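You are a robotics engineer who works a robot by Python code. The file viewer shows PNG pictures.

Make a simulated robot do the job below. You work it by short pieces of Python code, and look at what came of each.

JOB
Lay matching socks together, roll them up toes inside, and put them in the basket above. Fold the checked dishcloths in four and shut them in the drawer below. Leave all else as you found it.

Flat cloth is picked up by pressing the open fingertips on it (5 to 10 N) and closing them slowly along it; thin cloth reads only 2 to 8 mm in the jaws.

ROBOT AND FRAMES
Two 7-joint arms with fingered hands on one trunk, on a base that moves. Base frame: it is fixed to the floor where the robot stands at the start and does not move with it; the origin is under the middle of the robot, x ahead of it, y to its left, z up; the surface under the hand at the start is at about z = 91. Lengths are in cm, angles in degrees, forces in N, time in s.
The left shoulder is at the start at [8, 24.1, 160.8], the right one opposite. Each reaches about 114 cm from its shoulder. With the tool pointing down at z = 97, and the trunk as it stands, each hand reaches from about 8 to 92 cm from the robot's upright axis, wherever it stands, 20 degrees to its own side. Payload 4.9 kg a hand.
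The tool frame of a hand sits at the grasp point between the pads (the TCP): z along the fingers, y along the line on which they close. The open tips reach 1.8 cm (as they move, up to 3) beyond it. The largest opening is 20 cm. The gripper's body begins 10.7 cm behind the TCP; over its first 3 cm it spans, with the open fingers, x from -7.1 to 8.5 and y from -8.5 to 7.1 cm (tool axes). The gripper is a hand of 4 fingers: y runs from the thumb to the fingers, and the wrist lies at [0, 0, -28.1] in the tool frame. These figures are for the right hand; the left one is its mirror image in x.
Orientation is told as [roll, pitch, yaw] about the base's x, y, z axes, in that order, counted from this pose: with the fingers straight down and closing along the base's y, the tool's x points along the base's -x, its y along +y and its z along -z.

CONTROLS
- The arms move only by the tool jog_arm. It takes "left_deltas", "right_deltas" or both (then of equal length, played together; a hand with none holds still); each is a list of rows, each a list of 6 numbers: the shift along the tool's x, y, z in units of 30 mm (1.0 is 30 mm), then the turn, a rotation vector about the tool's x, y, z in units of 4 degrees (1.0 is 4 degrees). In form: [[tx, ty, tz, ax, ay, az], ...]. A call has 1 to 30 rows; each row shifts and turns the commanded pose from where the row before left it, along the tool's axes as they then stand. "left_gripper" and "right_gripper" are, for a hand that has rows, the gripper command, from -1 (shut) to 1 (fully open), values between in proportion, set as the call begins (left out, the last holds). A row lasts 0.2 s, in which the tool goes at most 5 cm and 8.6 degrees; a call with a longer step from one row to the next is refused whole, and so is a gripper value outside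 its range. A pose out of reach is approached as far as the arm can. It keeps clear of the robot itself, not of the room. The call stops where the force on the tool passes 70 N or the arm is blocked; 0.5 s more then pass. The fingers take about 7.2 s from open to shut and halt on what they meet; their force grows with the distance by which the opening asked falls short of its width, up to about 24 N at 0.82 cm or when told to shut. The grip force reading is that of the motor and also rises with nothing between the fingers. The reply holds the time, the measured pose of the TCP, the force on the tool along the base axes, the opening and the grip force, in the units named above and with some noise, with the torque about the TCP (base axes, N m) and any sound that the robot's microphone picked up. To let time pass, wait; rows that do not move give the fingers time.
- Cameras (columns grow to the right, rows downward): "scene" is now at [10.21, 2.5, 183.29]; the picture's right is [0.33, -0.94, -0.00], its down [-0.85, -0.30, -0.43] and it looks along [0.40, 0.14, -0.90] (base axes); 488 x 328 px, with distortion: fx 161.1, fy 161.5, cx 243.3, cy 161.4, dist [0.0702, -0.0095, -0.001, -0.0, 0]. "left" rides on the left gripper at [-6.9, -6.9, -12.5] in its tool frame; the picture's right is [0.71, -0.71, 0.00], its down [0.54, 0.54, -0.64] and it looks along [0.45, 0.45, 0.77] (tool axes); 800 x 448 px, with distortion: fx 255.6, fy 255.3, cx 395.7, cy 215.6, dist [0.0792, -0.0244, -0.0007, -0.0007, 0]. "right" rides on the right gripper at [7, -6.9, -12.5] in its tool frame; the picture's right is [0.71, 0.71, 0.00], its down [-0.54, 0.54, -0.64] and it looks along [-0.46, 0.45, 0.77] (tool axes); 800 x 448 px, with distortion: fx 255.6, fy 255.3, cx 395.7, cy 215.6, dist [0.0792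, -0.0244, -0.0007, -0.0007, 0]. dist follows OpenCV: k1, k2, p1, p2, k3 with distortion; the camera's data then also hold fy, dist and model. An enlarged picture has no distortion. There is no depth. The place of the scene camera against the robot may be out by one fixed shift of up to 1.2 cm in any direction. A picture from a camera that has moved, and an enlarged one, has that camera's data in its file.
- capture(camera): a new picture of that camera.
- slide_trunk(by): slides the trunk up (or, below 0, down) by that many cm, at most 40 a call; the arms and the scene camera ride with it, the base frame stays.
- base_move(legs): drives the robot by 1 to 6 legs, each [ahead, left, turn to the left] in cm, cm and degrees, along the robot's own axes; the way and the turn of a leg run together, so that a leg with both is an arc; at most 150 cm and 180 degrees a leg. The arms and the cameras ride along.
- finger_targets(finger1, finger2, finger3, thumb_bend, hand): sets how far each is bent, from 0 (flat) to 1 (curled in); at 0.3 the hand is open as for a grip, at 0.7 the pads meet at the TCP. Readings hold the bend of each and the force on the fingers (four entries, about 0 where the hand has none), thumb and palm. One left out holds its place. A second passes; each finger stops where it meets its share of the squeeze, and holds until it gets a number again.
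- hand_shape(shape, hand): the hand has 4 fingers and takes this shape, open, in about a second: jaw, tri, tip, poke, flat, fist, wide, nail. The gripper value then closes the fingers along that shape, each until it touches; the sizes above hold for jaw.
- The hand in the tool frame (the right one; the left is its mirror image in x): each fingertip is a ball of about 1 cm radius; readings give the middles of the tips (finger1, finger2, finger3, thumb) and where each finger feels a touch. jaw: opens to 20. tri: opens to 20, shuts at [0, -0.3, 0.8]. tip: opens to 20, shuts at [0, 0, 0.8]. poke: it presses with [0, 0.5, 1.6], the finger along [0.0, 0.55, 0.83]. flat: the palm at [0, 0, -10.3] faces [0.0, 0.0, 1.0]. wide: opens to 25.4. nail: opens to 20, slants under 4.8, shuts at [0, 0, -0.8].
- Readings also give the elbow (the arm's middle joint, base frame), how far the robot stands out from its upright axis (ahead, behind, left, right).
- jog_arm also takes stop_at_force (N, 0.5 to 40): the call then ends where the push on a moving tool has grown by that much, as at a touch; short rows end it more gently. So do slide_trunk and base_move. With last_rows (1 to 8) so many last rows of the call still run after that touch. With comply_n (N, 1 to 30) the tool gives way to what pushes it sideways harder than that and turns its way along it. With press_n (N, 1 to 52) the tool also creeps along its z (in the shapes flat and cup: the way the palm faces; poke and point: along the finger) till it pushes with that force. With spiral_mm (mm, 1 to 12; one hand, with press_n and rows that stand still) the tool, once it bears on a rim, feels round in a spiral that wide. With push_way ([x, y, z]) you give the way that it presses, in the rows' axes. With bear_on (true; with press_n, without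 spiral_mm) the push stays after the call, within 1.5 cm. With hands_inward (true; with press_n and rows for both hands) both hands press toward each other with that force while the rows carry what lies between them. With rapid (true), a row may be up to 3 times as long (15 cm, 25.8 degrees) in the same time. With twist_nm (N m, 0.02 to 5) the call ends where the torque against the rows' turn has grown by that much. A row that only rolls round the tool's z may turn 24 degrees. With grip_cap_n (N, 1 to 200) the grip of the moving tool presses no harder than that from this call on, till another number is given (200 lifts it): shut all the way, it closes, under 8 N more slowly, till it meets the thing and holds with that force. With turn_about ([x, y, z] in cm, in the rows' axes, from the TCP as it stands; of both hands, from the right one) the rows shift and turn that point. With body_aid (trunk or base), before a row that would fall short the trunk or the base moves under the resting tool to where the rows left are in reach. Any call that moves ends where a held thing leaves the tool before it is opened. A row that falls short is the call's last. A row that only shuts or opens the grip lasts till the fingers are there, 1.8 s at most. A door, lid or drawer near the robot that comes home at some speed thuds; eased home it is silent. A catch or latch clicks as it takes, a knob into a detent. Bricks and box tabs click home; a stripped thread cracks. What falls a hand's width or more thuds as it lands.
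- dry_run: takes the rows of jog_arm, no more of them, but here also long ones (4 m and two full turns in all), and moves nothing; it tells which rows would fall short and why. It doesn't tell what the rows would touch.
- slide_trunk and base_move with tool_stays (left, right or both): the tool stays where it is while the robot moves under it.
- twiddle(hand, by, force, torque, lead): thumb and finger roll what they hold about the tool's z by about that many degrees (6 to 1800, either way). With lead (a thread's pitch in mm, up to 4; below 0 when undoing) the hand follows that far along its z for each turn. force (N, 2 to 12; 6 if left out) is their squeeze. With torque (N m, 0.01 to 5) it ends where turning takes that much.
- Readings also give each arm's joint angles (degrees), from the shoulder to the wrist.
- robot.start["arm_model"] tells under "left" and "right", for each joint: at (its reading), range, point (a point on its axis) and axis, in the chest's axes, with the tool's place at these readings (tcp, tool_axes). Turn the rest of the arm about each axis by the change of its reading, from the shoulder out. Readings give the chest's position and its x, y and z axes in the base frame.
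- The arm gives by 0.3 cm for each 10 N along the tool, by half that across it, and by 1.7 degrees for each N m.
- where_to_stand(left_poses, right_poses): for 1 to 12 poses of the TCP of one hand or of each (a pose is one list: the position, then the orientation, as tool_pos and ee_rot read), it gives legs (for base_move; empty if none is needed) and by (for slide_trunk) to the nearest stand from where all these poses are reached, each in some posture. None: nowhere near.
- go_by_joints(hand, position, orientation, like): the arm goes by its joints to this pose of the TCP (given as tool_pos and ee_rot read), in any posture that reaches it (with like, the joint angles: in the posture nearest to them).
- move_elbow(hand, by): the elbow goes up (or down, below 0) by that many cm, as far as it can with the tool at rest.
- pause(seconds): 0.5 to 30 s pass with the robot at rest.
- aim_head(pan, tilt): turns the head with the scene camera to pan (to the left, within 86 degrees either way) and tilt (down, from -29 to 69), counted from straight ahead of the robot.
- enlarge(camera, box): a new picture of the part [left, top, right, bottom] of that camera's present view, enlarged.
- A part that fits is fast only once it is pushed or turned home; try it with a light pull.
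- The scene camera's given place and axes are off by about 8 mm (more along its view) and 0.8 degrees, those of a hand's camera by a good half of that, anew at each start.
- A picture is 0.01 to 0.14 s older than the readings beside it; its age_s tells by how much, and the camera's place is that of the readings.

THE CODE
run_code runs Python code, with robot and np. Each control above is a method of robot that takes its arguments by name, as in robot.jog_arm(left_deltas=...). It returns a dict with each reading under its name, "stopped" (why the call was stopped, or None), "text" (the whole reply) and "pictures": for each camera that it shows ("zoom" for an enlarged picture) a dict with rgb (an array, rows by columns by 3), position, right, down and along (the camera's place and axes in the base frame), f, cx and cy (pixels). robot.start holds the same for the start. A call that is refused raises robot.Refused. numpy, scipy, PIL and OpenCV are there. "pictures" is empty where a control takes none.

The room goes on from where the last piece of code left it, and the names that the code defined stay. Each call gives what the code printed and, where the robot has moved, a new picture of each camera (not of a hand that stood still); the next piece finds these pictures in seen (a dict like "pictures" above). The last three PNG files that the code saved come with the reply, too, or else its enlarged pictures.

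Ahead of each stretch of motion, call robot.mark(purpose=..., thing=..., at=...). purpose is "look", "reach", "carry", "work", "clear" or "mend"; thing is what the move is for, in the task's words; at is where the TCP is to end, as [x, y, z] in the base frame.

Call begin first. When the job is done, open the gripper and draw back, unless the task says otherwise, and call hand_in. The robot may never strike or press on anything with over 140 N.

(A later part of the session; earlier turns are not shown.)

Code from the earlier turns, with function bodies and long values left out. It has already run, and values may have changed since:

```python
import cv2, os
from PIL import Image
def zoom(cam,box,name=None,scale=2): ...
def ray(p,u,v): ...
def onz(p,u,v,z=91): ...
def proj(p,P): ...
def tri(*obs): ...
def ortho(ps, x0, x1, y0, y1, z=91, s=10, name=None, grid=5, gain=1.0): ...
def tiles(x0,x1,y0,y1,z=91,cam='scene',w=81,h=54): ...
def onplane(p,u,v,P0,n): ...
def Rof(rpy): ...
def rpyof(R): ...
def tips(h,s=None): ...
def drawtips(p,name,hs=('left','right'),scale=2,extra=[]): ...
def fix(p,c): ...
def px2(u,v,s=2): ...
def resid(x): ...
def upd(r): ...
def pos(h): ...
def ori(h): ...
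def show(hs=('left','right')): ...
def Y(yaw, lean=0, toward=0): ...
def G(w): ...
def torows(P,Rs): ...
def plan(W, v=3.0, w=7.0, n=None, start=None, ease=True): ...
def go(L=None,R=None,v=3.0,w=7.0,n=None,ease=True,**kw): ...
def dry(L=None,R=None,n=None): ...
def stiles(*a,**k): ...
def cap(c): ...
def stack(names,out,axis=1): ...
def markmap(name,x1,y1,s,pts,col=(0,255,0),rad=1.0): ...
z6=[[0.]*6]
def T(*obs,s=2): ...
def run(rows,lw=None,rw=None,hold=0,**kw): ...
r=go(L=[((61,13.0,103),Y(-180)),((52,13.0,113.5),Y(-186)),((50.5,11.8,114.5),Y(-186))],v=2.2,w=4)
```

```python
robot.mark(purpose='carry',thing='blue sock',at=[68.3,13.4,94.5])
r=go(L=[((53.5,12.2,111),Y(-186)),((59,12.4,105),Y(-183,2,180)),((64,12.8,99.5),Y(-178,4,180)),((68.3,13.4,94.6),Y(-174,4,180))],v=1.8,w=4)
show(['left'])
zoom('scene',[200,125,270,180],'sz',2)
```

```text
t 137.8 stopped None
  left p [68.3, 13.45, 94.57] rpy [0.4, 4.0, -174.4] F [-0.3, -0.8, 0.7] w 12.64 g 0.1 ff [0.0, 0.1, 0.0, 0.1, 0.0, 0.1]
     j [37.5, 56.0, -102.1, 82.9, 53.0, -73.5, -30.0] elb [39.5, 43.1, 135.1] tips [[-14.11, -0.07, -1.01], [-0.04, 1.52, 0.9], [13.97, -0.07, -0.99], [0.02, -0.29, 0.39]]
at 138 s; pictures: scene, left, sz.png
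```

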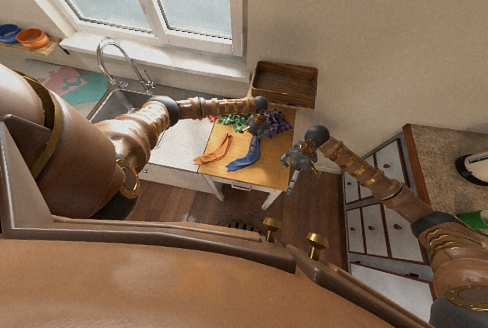

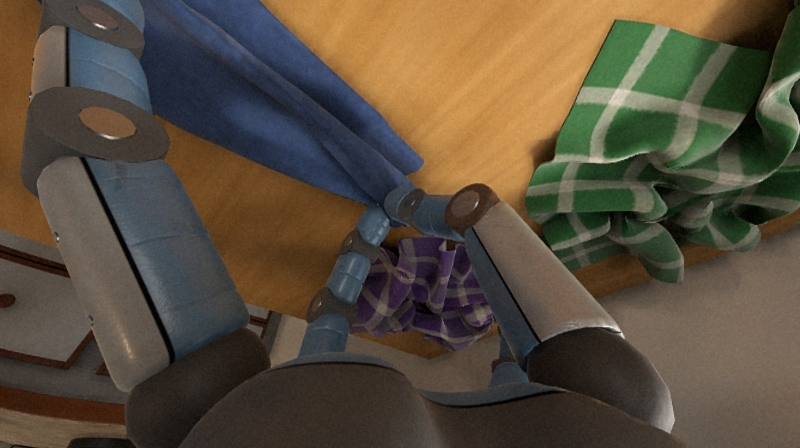

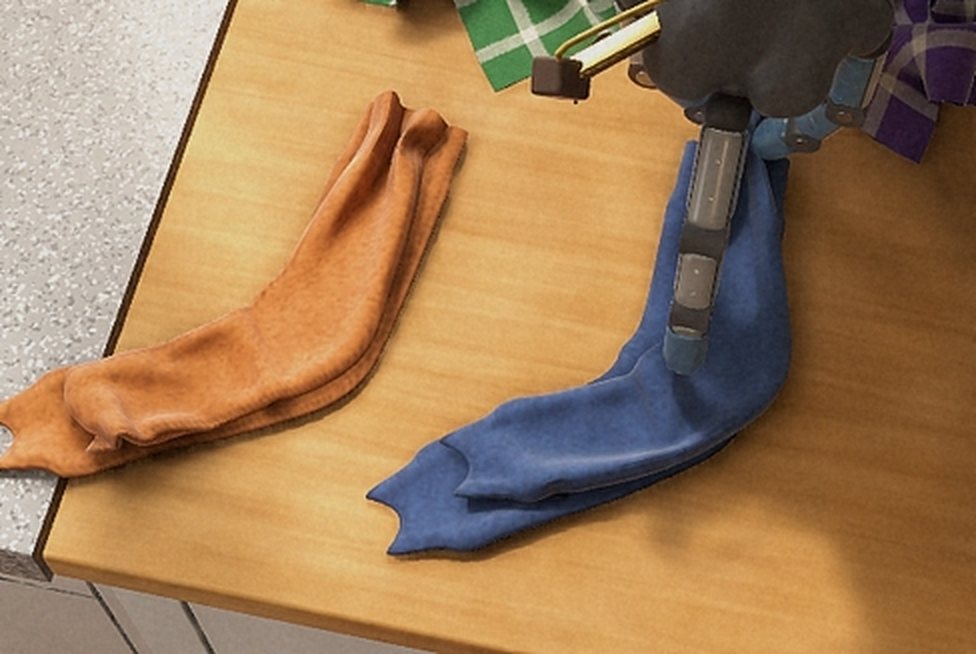

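```python
def bend(r): return float(0.3+(11-r)/25)
def fingers(h,r,r2=None):
    return upd(robot.finger_targets(hand=h,finger1=0,finger3=0,finger2=bend(r),thumb_bend=bend(r if r2 is None else r2)))
robot.mark(purpose='clear',thing='blue sock',at=[66,14,99])
fingers('left',3.2)
robot.mark(purpose='reach',thing='blue socks',at=[42.8,22.6,97.5])
r=go(L=[((66,14,99),Y(-172,3,180)),((54,18,101.5),Y(-152)),((42.8,22.6,98),Y(-138))],v=3)
show(['left'])
ortho(cap('left'),33,75,3,35,z=91.8,s=20,name='o1');markmap('o1',75,35,20,tips('left'))
ortho(stiles(33,75,3,35),33,75,3,35,z=91.8,s=20,name='o2')
stack(['o1','o2'],'o')
```

```text
t 142.1 stopped None
  left p [42.77, 22.52, 98.04] rpy [0.0, 0.0, -138.0] F [-1.0, -1.4, 2.5] w 13.03 g 0.0 ff [0.0, 0.0, 0.0, 0.1, 0.1, 0.0]
     j [76.4, 52.8, -124.9, 122.5, 40.7, -86.5, 11.7] elb [19.3, 56.5, 131.9] tips [[-14.11, -0.07, -1.01], [0.03, 3.21, 0.85], [13.97, -0.07, -0.99], [0.05, -3.17, 0.83]]
at 142 s; pictures: scene, left, o.png
```

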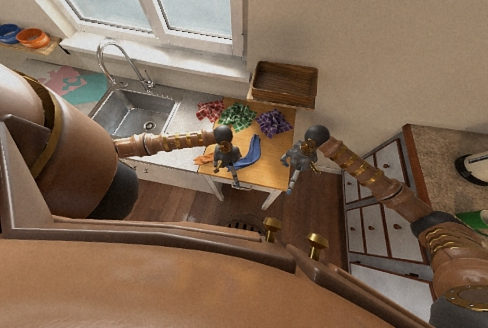

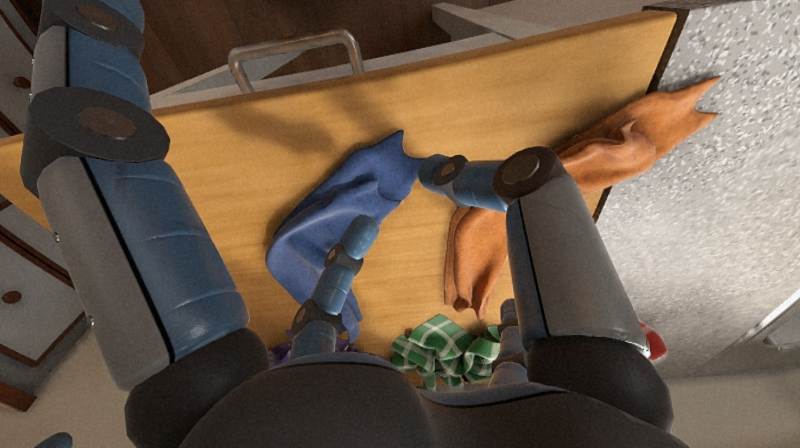

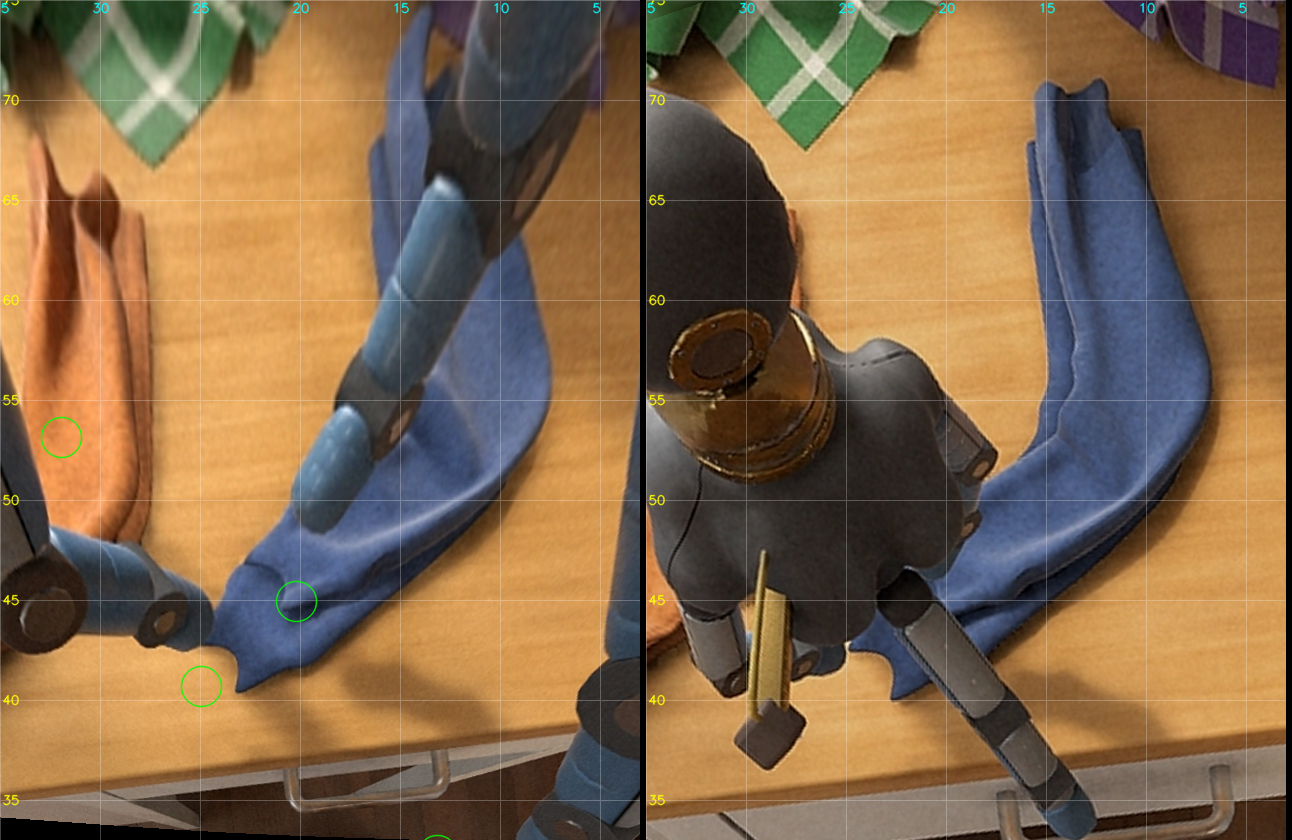

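```python
class Fr:
    def __init__(s,O,ang):
        s.O=np.array([O[0],O[1],0.]); s.ang=ang; a=np.radians(ang)
        s.u=np.array([np.cos(a),np.sin(a),0]); s.v=np.array([-np.sin(a),np.cos(a),0])
    def R(s,tilt=0): return Y(s.ang-90,tilt,s.ang)      # tool y along u; tilt>0: wrist ahead
    def tip(s,a,z,tilt=0,l=0):                          # pose whose tips' middle is at (a, l, z)
        R=s.R(tilt); return (s.O+s.u*a+s.v*l+[0,0,z]-R[:,2]*0.8, R)
    def of(s,P): P=np.array(P)-s.O; return np.array([P@s.u,P@s.v,P[2]])
FB=Fr((41.75,24.2),-47)
robot.mark(purpose='reach',thing='blue socks',at=list(FB.tip(2.7,92.4,-3)[0]))
r=go(L=[FB.tip(2.7,94.5,-3),FB.tip(2.7,92.55,-3)],lw=4.0,v=1.2)
r=run({'left':z6*4},press_n=5)
show(['left']); print([FB.of(t) for t in tips('left')[[1,3]]])
zoom('left',[280,80,520,300],'lz0',1)
robot.mark(purpose='work',thing='blue socks',at=list(FB.tip(4.6,92.4,-3)[0]))
r=go(L=[(pos('left')+FB.u*1.8,None)],lw=0.2,n=7,ease=False,hold=1,press_n=4)
show(['left']); print([FB.of(t) for t in tips('left')[[1,3]]])
zoom('left',[280,80,520,300],'lz',2)
```

```text
t 144.9 stopped None
  left p [43.54, 22.25, 93.13] rpy [3.1, -0.1, -137.0] F [0.4, -0.4, 2.5] w 4.08 g 0.1 ff [0.0, 0.0, 0.0, 0.0, 0.7, 0.1]
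     j [78.2, 50.8, -128.5, 116.8, 37.2, -78.5, 10.0] elb [18.0, 55.8, 130.6] tips [[-14.59, -0.06, -1.31], [0.03, 2.99, 0.8], [14.28, -0.05, -1.13], [0.01, -2.93, 0.79]]
[array([ 5.68,  0.01, 92.49]), array([-0.24, -0.01, 92.18])]
t 147.0 stopped None
  left p [44.91, 20.81, 93.32] rpy [3.3, 0.0, -137.0] F [1.1, -2.3, 11.4] w 0.0 g 8.6 ff [0.0, 0.1, 0.0, 0.0, 0.0, 0.0]
     j [75.7, 49.4, -126.2, 115.5, 37.4, -79.4, 10.2] elb [19.3, 54.6, 129.9] tips [[-14.59, -0.06, -1.31], [-0.01, 0.79, 0.96], [14.29, 0.04, -1.1], [0.01, -0.75, 1.02]]
[array([ 5.48, -0.01, 92.41]), array([ 3.94,  0.01, 92.26])]
at 147 s; pictures: scene, left, lz0.png, lz.png
```

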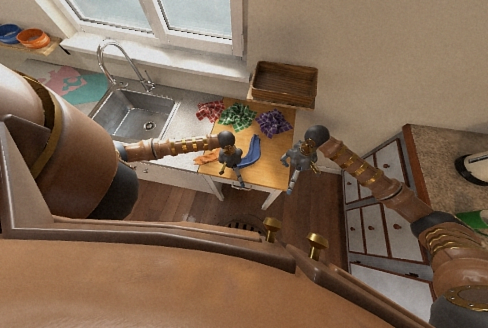

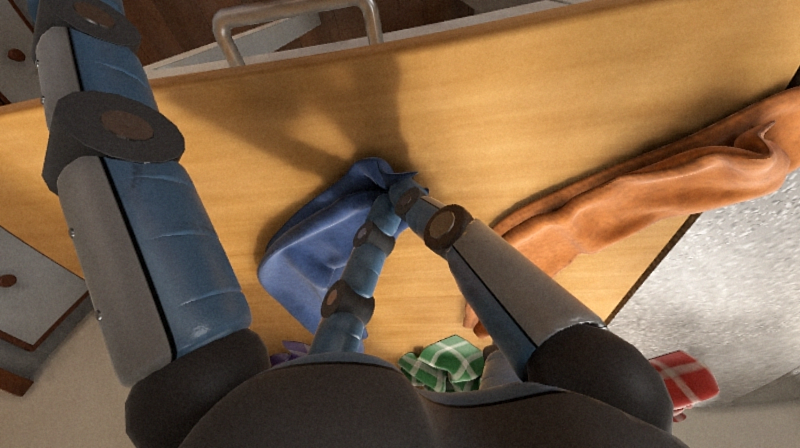

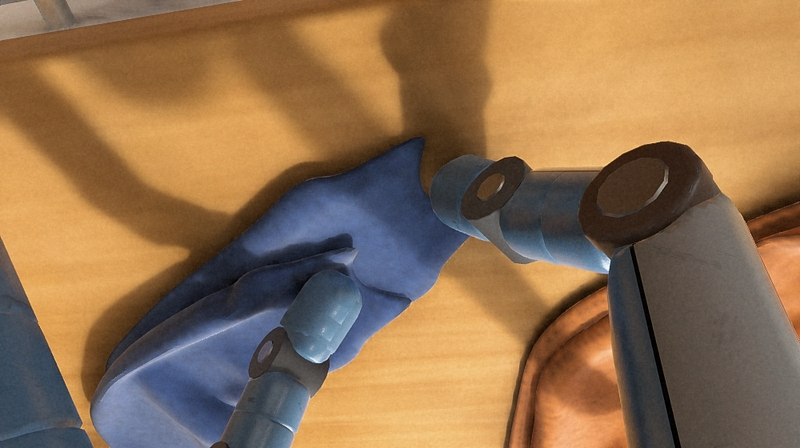

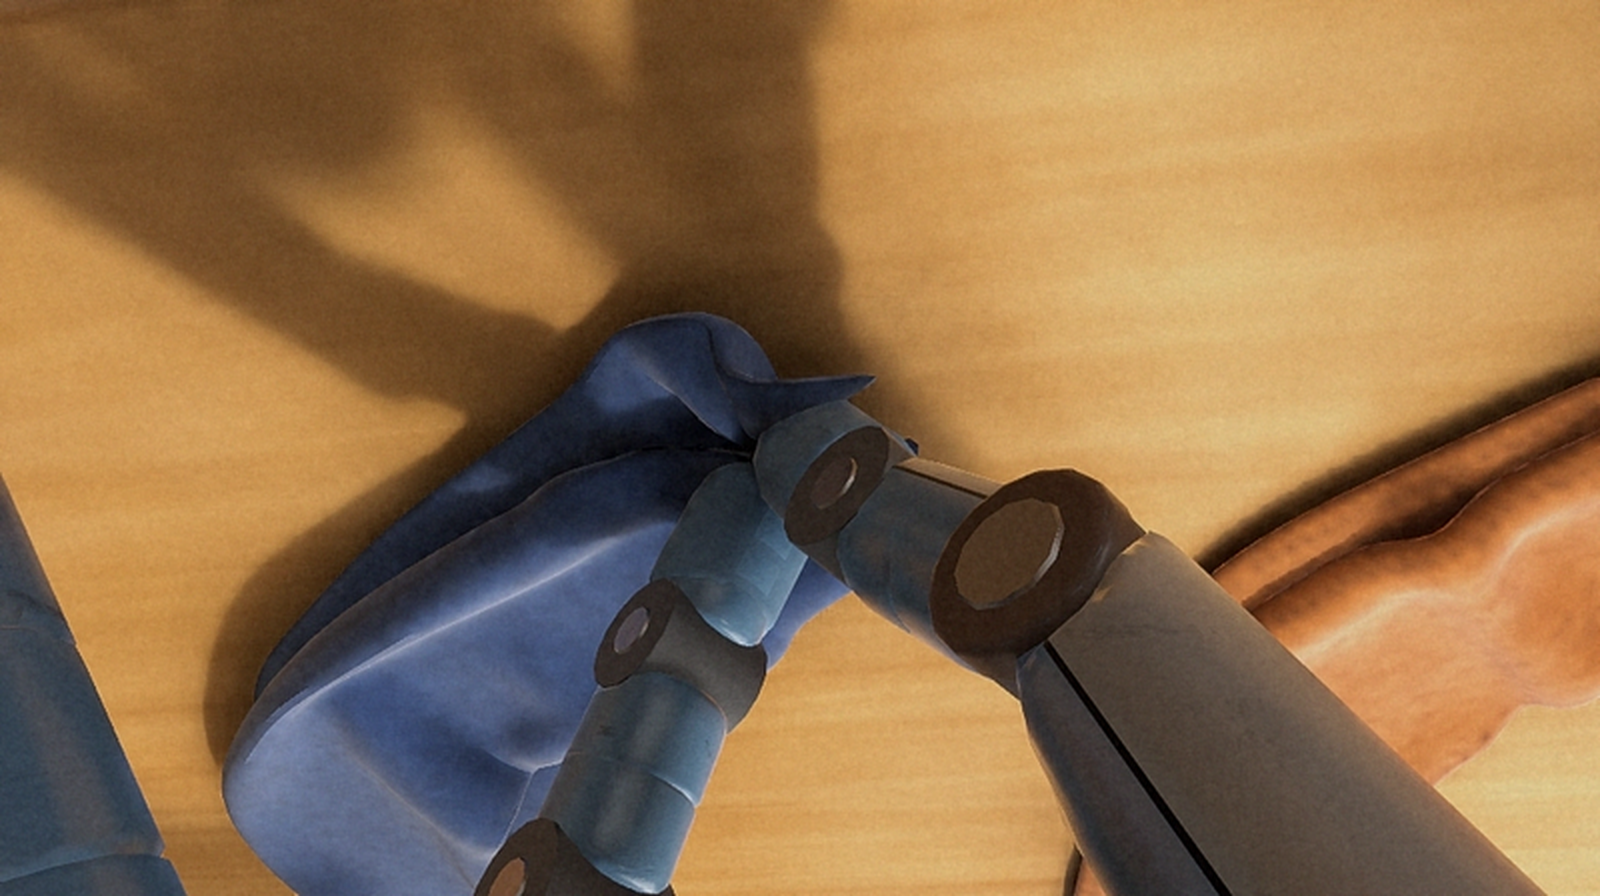

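```python
W=[FB.tip(5.0,94.3,5),FB.tip(6.6,96.2,20),FB.tip(9.2,96.4,38),FB.tip(11.2,94.9,48)]
r=dry(L=W)
if 'every row is in reach' in r['text']:
    robot.mark(purpose='work',thing='blue socks',at=list(W[-1][0]))
    r=go(L=W,v=1.2,w=5)
    show(['left']); print([FB.of(t) for t in tips('left')[[1,3]]])
    zoom('left',[280,80,520,300],'lz',2)
    zoom('scene',[212,135,272,180],'sz',2)
```

```text
every row is in reach
left fingertips at the last pose, as now bent (base frame): [[41.1, 8.1, 94.7], [49.5, 15.9, 93.8], [57.9, 23.9, 94.7], [48.9, 16.5, 94.8]]
t 153.5 stopped None
  left p [49.75, 15.61, 95.09] rpy [-48.1, -0.2, -136.6] F [-0.7, 0.7, 0.7] w 0.0 g 23.6 ff [0.0, 0.0, 0.1, 0.0, 0.1, 0.0]
     j [15.0, 59.2, -113.0, 66.7, 80.6, -105.3, 15.9] elb [45.3, 30.2, 136.6] tips [[-13.57, 0.03, -0.52], [0.0, 0.68, 1.06], [13.93, -0.05, -0.73], [0.01, -0.67, 0.96]]
[array([11.4 , -0.01, 93.88]), array([10.58, -0.01, 94.95])]
at 154 s; pictures: scene, left, lz.png, sz.png
```

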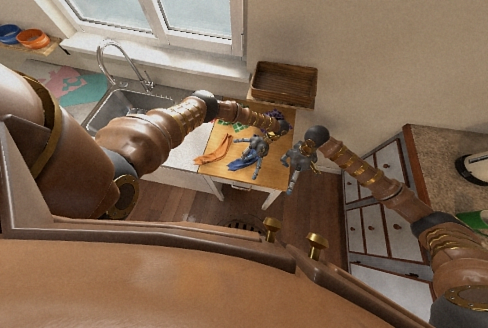

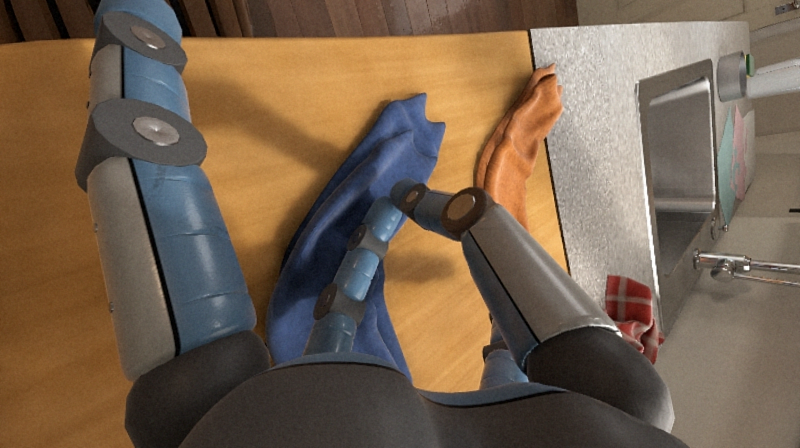

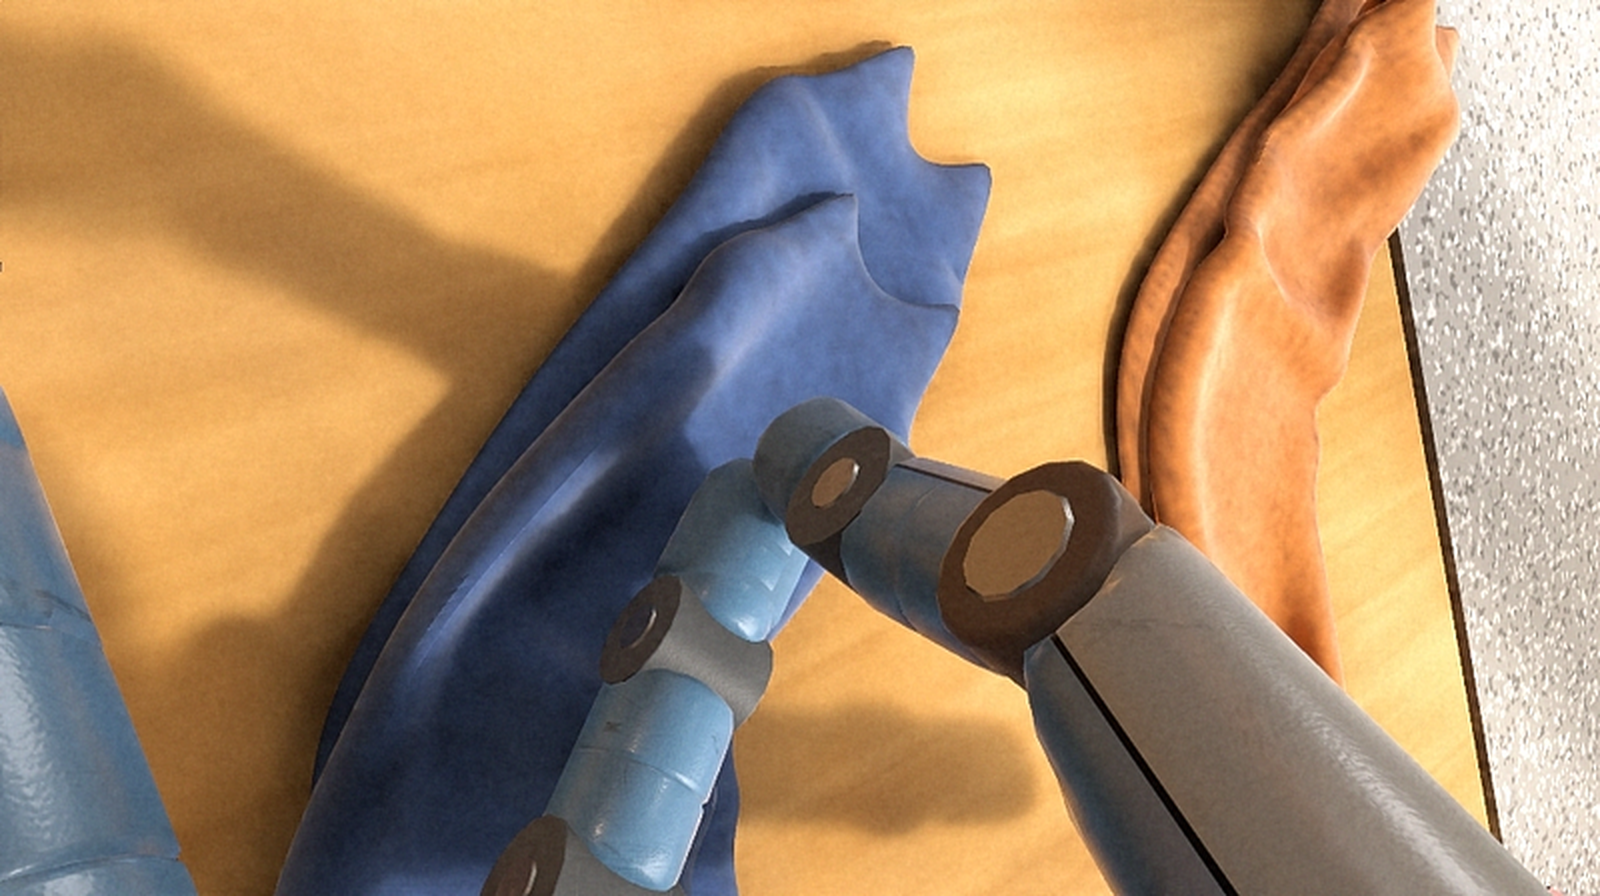

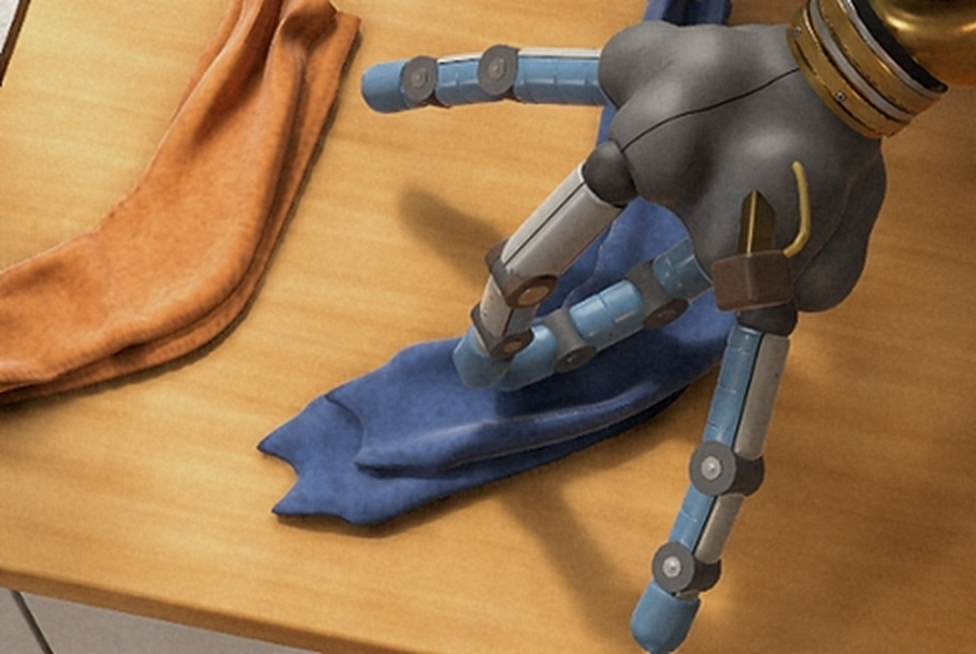

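```python
def fmap(F,ps,a0,a1,l0,l1,z,s,name,pts=[],gain=1):
    # picture in a work frame: right = along u, up = along v
    W=int((a1-a0)*s);H=int((l1-l0)*s)
    a=a0+(np.arange(W)+.5)/s; l=l1-(np.arange(H)+.5)/s
    P=F.O+a[None,:,None]*F.u+l[:,None,None]*F.v+np.array([0,0,z])
    out=np.zeros((H,W,3),np.uint8)
    for p in ([ps] if isinstance(ps,dict) else ps):
        uv=proj(p,P).astype(np.float32); h,w=p['rgb'].shape[:2]
        m=(uv[...,0]>=1)&(uv[...,0]<w-2)&(uv[...,1]>=1)&(uv[...,1]<h-2)
        out[m]=cv2.remap(np.ascontiguousarray(p['rgb']),uv[...,0],uv[...,1],cv2.INTER_CUBIC)[m]
    if gain!=1: out=np.clip(255*(out/255.)**(1/gain),0,255).astype(np.uint8)
    ov=out.copy(); g=2 if s>=18 else 5
    for x in range(int(np.ceil(a0/g))*g,int(a1)+1,g): cv2.line(ov,(int((x-a0)*s),0),(int((x-a0)*s),H),(255,255,255),1)
    for y in range(int(np.ceil(l0/g))*g,int(l1)+1,g): cv2.line(ov,(0,int((l1-y)*s)),(W,int((l1-y)*s)),(255,255,255),1)
    out=cv2.addWeighted(ov,.18,out,.82,0)
    for x in range(int(np.ceil(a0/g))*g,int(a1)+1,g): cv2.putText(out,str(x),(int((x-a0)*s)-6,12),0,.42,(255,255,0),1,cv2.LINE_AA)
    for y in range(int(np.ceil(l0/g))*g,int(l1)+1,g): cv2.putText(out,str(y),(2,int((l1-y)*s)+4),0,.42,(0,255,255),1,cv2.LINE_AA)
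    for Q in pts:
        q=F.of(Q); cv2.circle(out,(int((q[0]-a0)*s),int((l1-q[1])*s)),int(s),(0,255,0),1,cv2.LINE_AA)
    Image.fromarray(out).save(name+'.png')
def both(F,a0,a1,l0,l1,z,h='left',s=24,gain=1.3):
    C=np.array([F.O+a*F.u+l*F.v for a in(a0,a1) for l in (l0,l1)])
    fmap(F,cap(h),a0,a1,l0,l1,z,s,'o1',tips(h),gain)
    fmap(F,stiles(C[:,0].min(),C[:,0].max(),C[:,1].min(),C[:,1].max()),a0,a1,l0,l1,z,s,'o2',tips(h),gain)
    stack(['o1','o2'],'o')
both(FB,-4,24,-8,12,91.8)
```

```text
at 154 s; pictures: o.png
```

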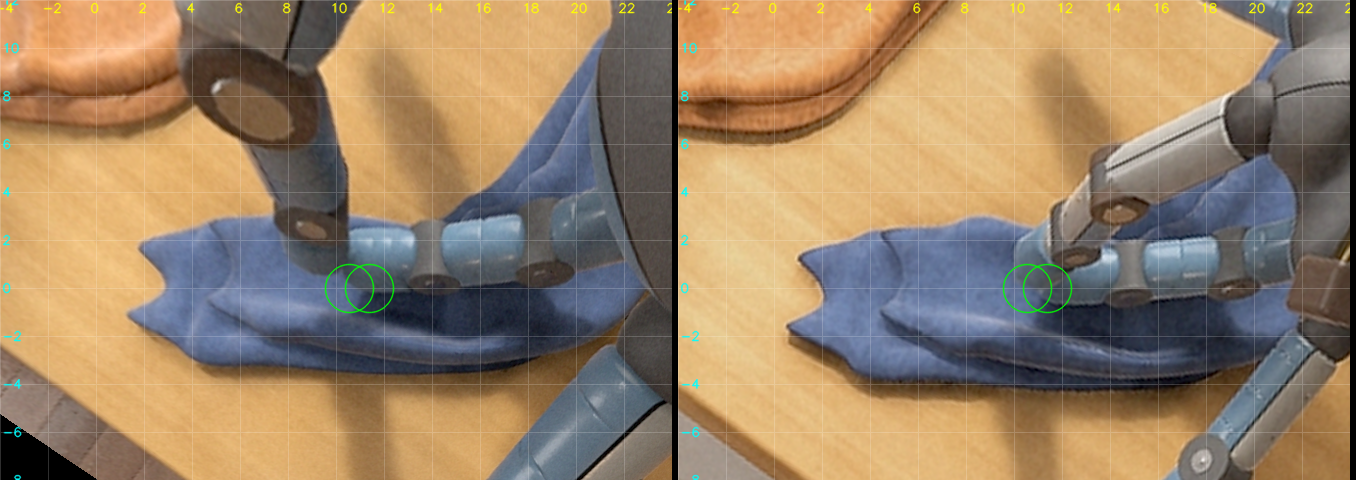

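```python
robot.mark(purpose='mend',thing='blue socks',at=list(FB.tip(5.05,92.4,-2)[0]))
r=go(L=[FB.tip(10.5,97.0,38,.1),FB.tip(6.0,96.5,8,.1),FB.tip(5.05,94.5,-2,.1),FB.tip(5.05,92.45,-2,.1)],lw=6.0,v=1.5,w=6)
r=run({'left':z6*3},press_n=6)
show(['left']); print([FB.of(t) for t in tips('left')[[1,3]]])
robot.mark(purpose='work',thing='blue socks',at=list(FB.tip(8,92.4,-2)[0]))
r=go(L=[(pos('left')+FB.u*2.3,None)],lw=1.2,n=8,ease=False,hold=1,press_n=4,grip_cap_n=8)
show(['left']); print([FB.of(t) for t in tips('left')[[1,3]]])
zoom('left',[300,100,500,280],'lz',2)
zoom('scene',[212,135,262,175],'sz',2)
```

```text
t 157.8 stopped None
  left p [45.22, 20.73, 93.14] rpy [1.7, -0.1, -136.9] F [0.0, 0.4, 3.9] w 6.02 g 0.0 ff [0.0, 0.0, 0.0, 0.1, 1.0, 0.1]
     j [60.7, 63.2, -130.6, 114.4, 45.2, -68.3, 25.3] elb [29.7, 56.3, 138.2] tips [[-14.64, 0.03, -1.43], [0.04, 3.89, 0.84], [14.52, 0.02, -1.3], [-0.05, -3.99, 0.81]]
[array([ 8.82,  0.22, 92.42]), array([ 0.94,  0.11, 92.21])]
t 160.2 stopped None
  left p [46.86, 18.96, 93.02] rpy [1.7, 0.0, -136.9] F [0.7, 0.7, 1.1] w 1.18 g 2.2 ff [0.1, 0.0, 0.0, 0.0, 0.1, 0.0]
     j [57.9, 62.0, -128.3, 112.2, 46.2, -69.2, 25.2] elb [31.1, 54.8, 137.5] tips [[-12.23, 0.01, 0.24], [-0.01, 1.18, 0.47], [12.29, 0.03, 0.31], [-0.01, -1.17, 0.71]]
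[array([ 8.51,  0.16, 92.59]), array([ 6.17,  0.15, 92.28])]
at 161 s; pictures: scene, left, lz.png, sz.png
```

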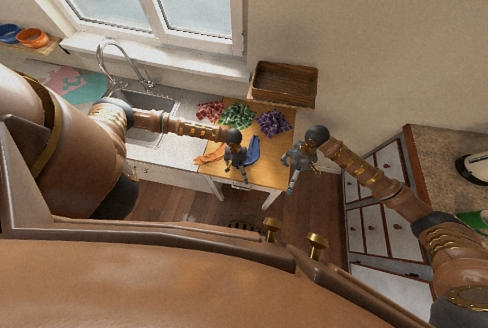

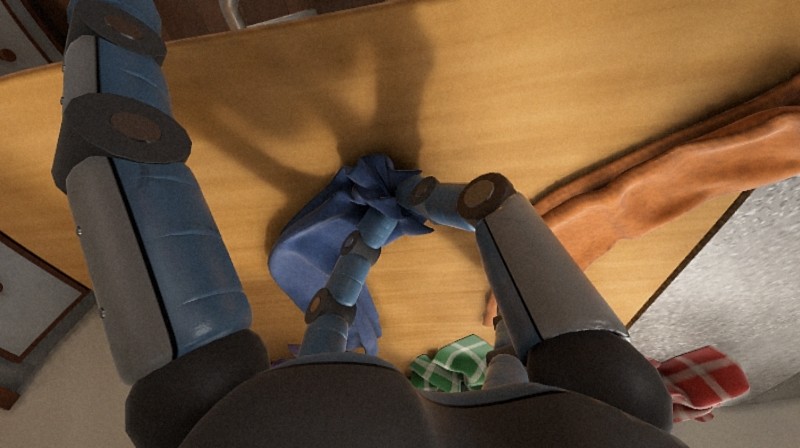

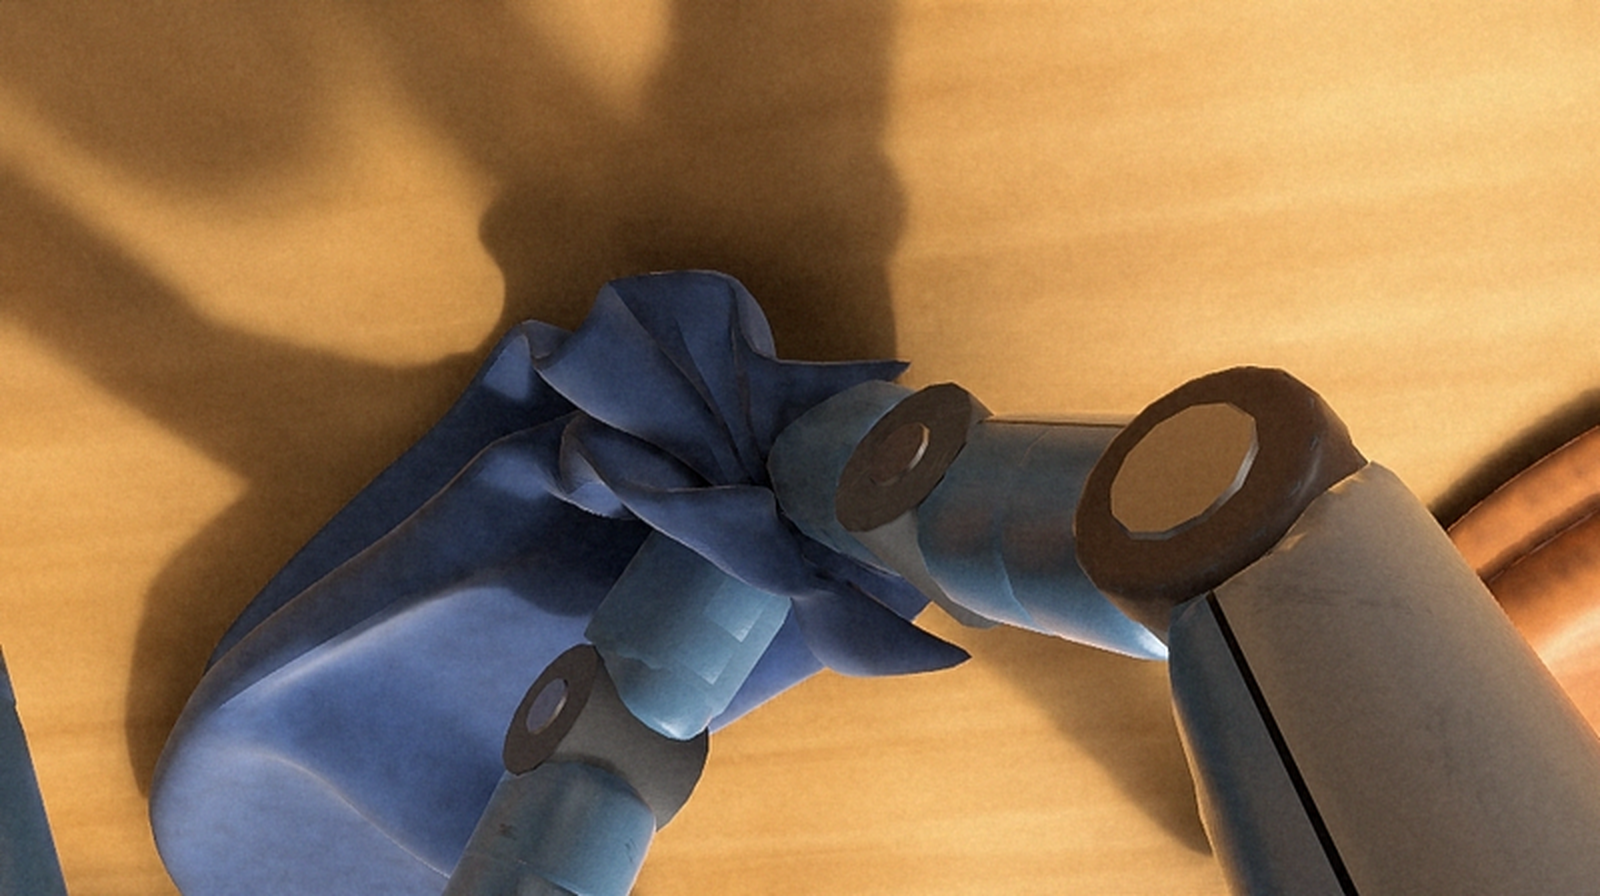

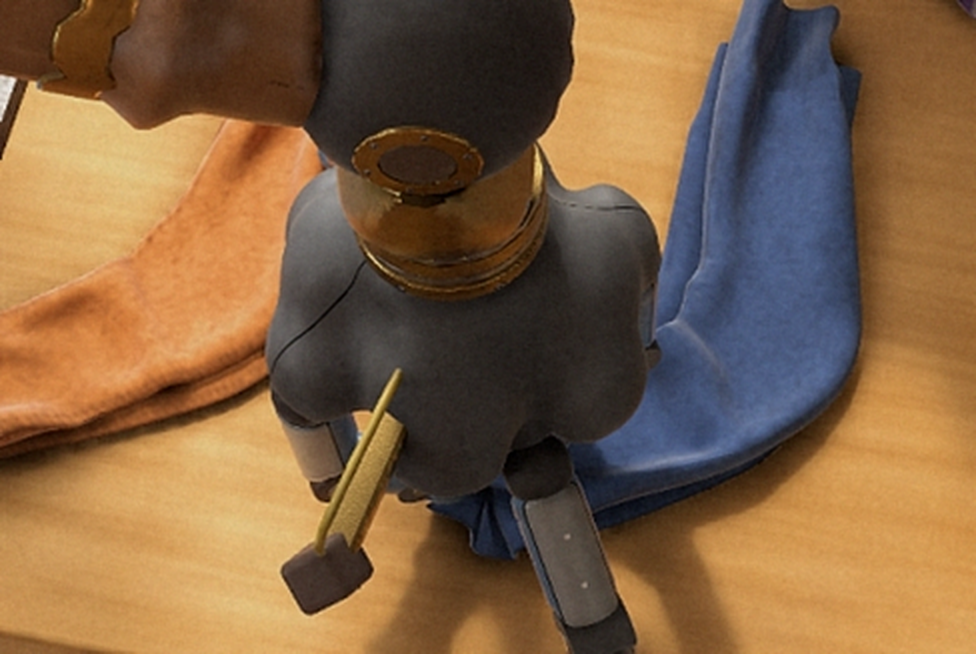

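```python
r=upd(robot.finger_targets(hand='left',finger1=0,finger3=0,finger2=0.73,thumb_bend=0.73))
show(['left']); print([FB.of(t) for t in tips('left')[[1,3]]])
W=[FB.tip(7.7,94.0,8,.1),FB.tip(9.2,95.3,24,.1),FB.tip(11.2,95.4,40,.1),FB.tip(12.8,94.6,50,.1)]
robot.mark(purpose='work',thing='blue socks',at=list(W[-1][0]))
r=go(L=W,v=1.2,w=5)
show(['left']); print([FB.of(t) for t in tips('left')[[1,3]]])
zoom('left',[280,80,520,300],'lz',2)
zoom('scene',[218,138,268,178],'sz',2)
```

```text
t 162.2 stopped None
  left p [46.84, 18.96, 93.12] rpy [1.8, 0.0, -137.0] F [0.3, 1.4, 4.1] w 13.02 g 0.1 ff [0.0, 0.1, 0.1, 0.0, 0.1, 0.1]
     j [57.9, 62.0, -128.3, 112.3, 46.3, -69.2, 25.2] elb [31.1, 54.8, 137.5] tips [[-14.24, -0.03, -1.19], [0.01, 1.2, 0.73], [14.46, 0.0, -1.21], [0.01, -0.97, 0.84]]
[array([ 8.53,  0.16, 92.43]), array([ 6.36,  0.16, 92.25])]
t 165.3 stopped None
  left p [50.94, 14.35, 94.99] rpy [-50.1, 0.2, -137.0] F [-0.4, 1.0, 0.9] w 13.02 g 0.1 ff [0.0, 0.0, 0.0, 0.0, 0.0, 0.0]
     j [9.6, 60.6, -114.5, 60.5, 84.7, -104.7, 13.7] elb [46.2, 26.7, 137.3] tips [[-14.44, 0.0, -1.28], [-0.04, 1.3, 0.87], [14.34, 0.0, -1.25], [0.01, -0.87, 0.7]]
[array([13.64, -0.03, 93.43]), array([12.38,  0.01, 95.21])]
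at 165 s; pictures: scene, left, lz.png, sz.png
```

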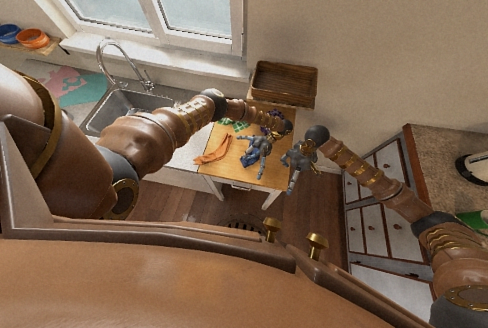

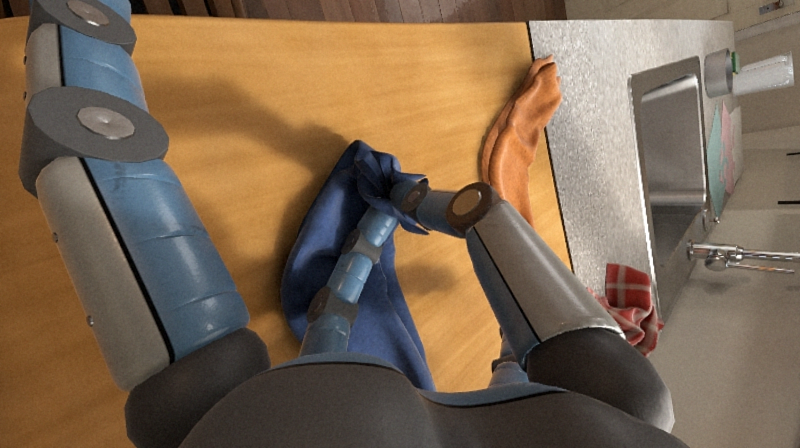

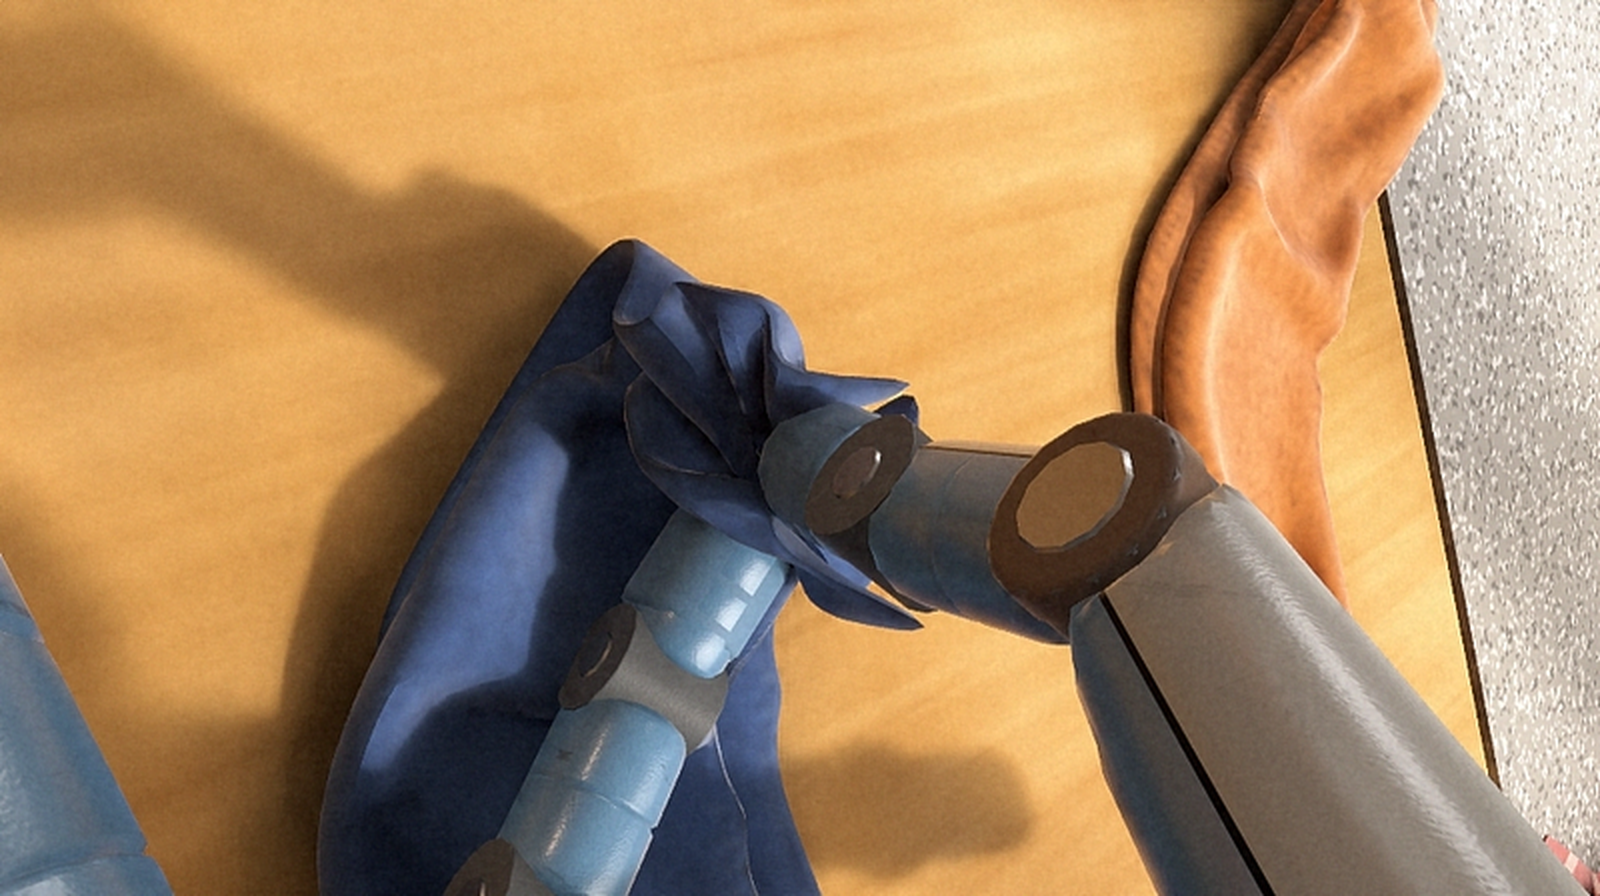

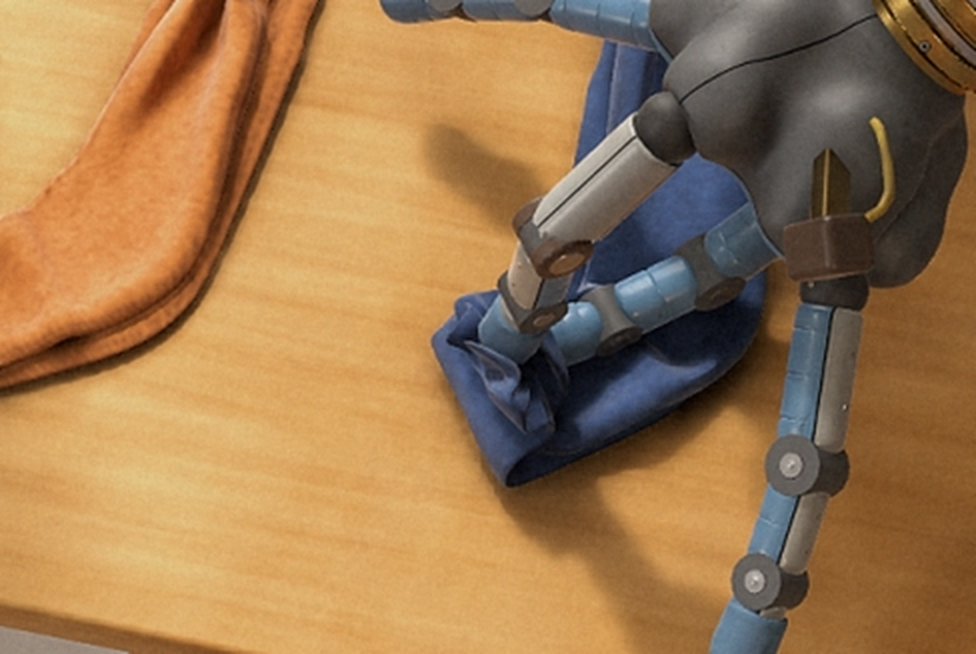

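```python
def byposes(h,poses):
    P=[pos(h)]+[p for p,_ in poses]; Rs=[ori(h)]+[r for _,r in poses]
    return {h:torows(np.array(P),Rs)}
def at_thumb(F,a,z,tilt,d,l=0):   # pose from the thumb (rear) tip
    t=np.radians(tilt); return F.tip(a+d/2*np.cos(t),z-d/2*np.sin(t),tilt,l)
def at_front(F,a,z,tilt,d,l=0):   # pose from the front tip
    t=np.radians(tilt); return F.tip(a-d/2*np.cos(t),z+d/2*np.sin(t),tilt,l)
def ft(F,h='left'): print('front,rear:',[F.of(t) for t in tips(h)[[1,3]]])
seq=[(12.4,95.2,42,2.7),(12.5,95.2,34,3.2),(12.6,95.0,26,3.8),(12.7,94.7,18,4.3),(12.8,94.2,10,4.9),(12.8,93.6,2,5.4),(12.8,93.1,-5,5.5)]
poses=[at_thumb(FB,*s_) for s_ in seq]
robot.mark(purpose='work',thing='blue socks',at=list(poses[-1][0]))
r=run(byposes('left',poses),lw=3.6)
show(['left']); ft(FB)
zoom('left',[280,80,520,300],'lz',2)
zoom('scene',[218,138,268,178],'sz',2)
```

```text
t 167.2 stopped None
  left p [52.29, 12.92, 94.07] rpy [5.0, -0.2, -137.3] F [0.2, -0.3, 1.9] w 3.63 g 0.0 ff [0.0, 0.1, 0.0, 0.0, 0.0, 0.1]
     j [47.5, 63.2, -123.5, 106.9, 49.8, -65.5, 28.1] elb [36.8, 50.4, 138.7] tips [[-14.6, 0.01, -1.41], [0.02, 2.81, 0.77], [14.31, 0.0, -1.12], [0.01, -2.87, 0.87]]
front,rear: [array([18.3 ,  0.02, 93.55]), array([12.65,  0.04, 92.95])]
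at 167 s; pictures: scene, left, lz.png, sz.png
```

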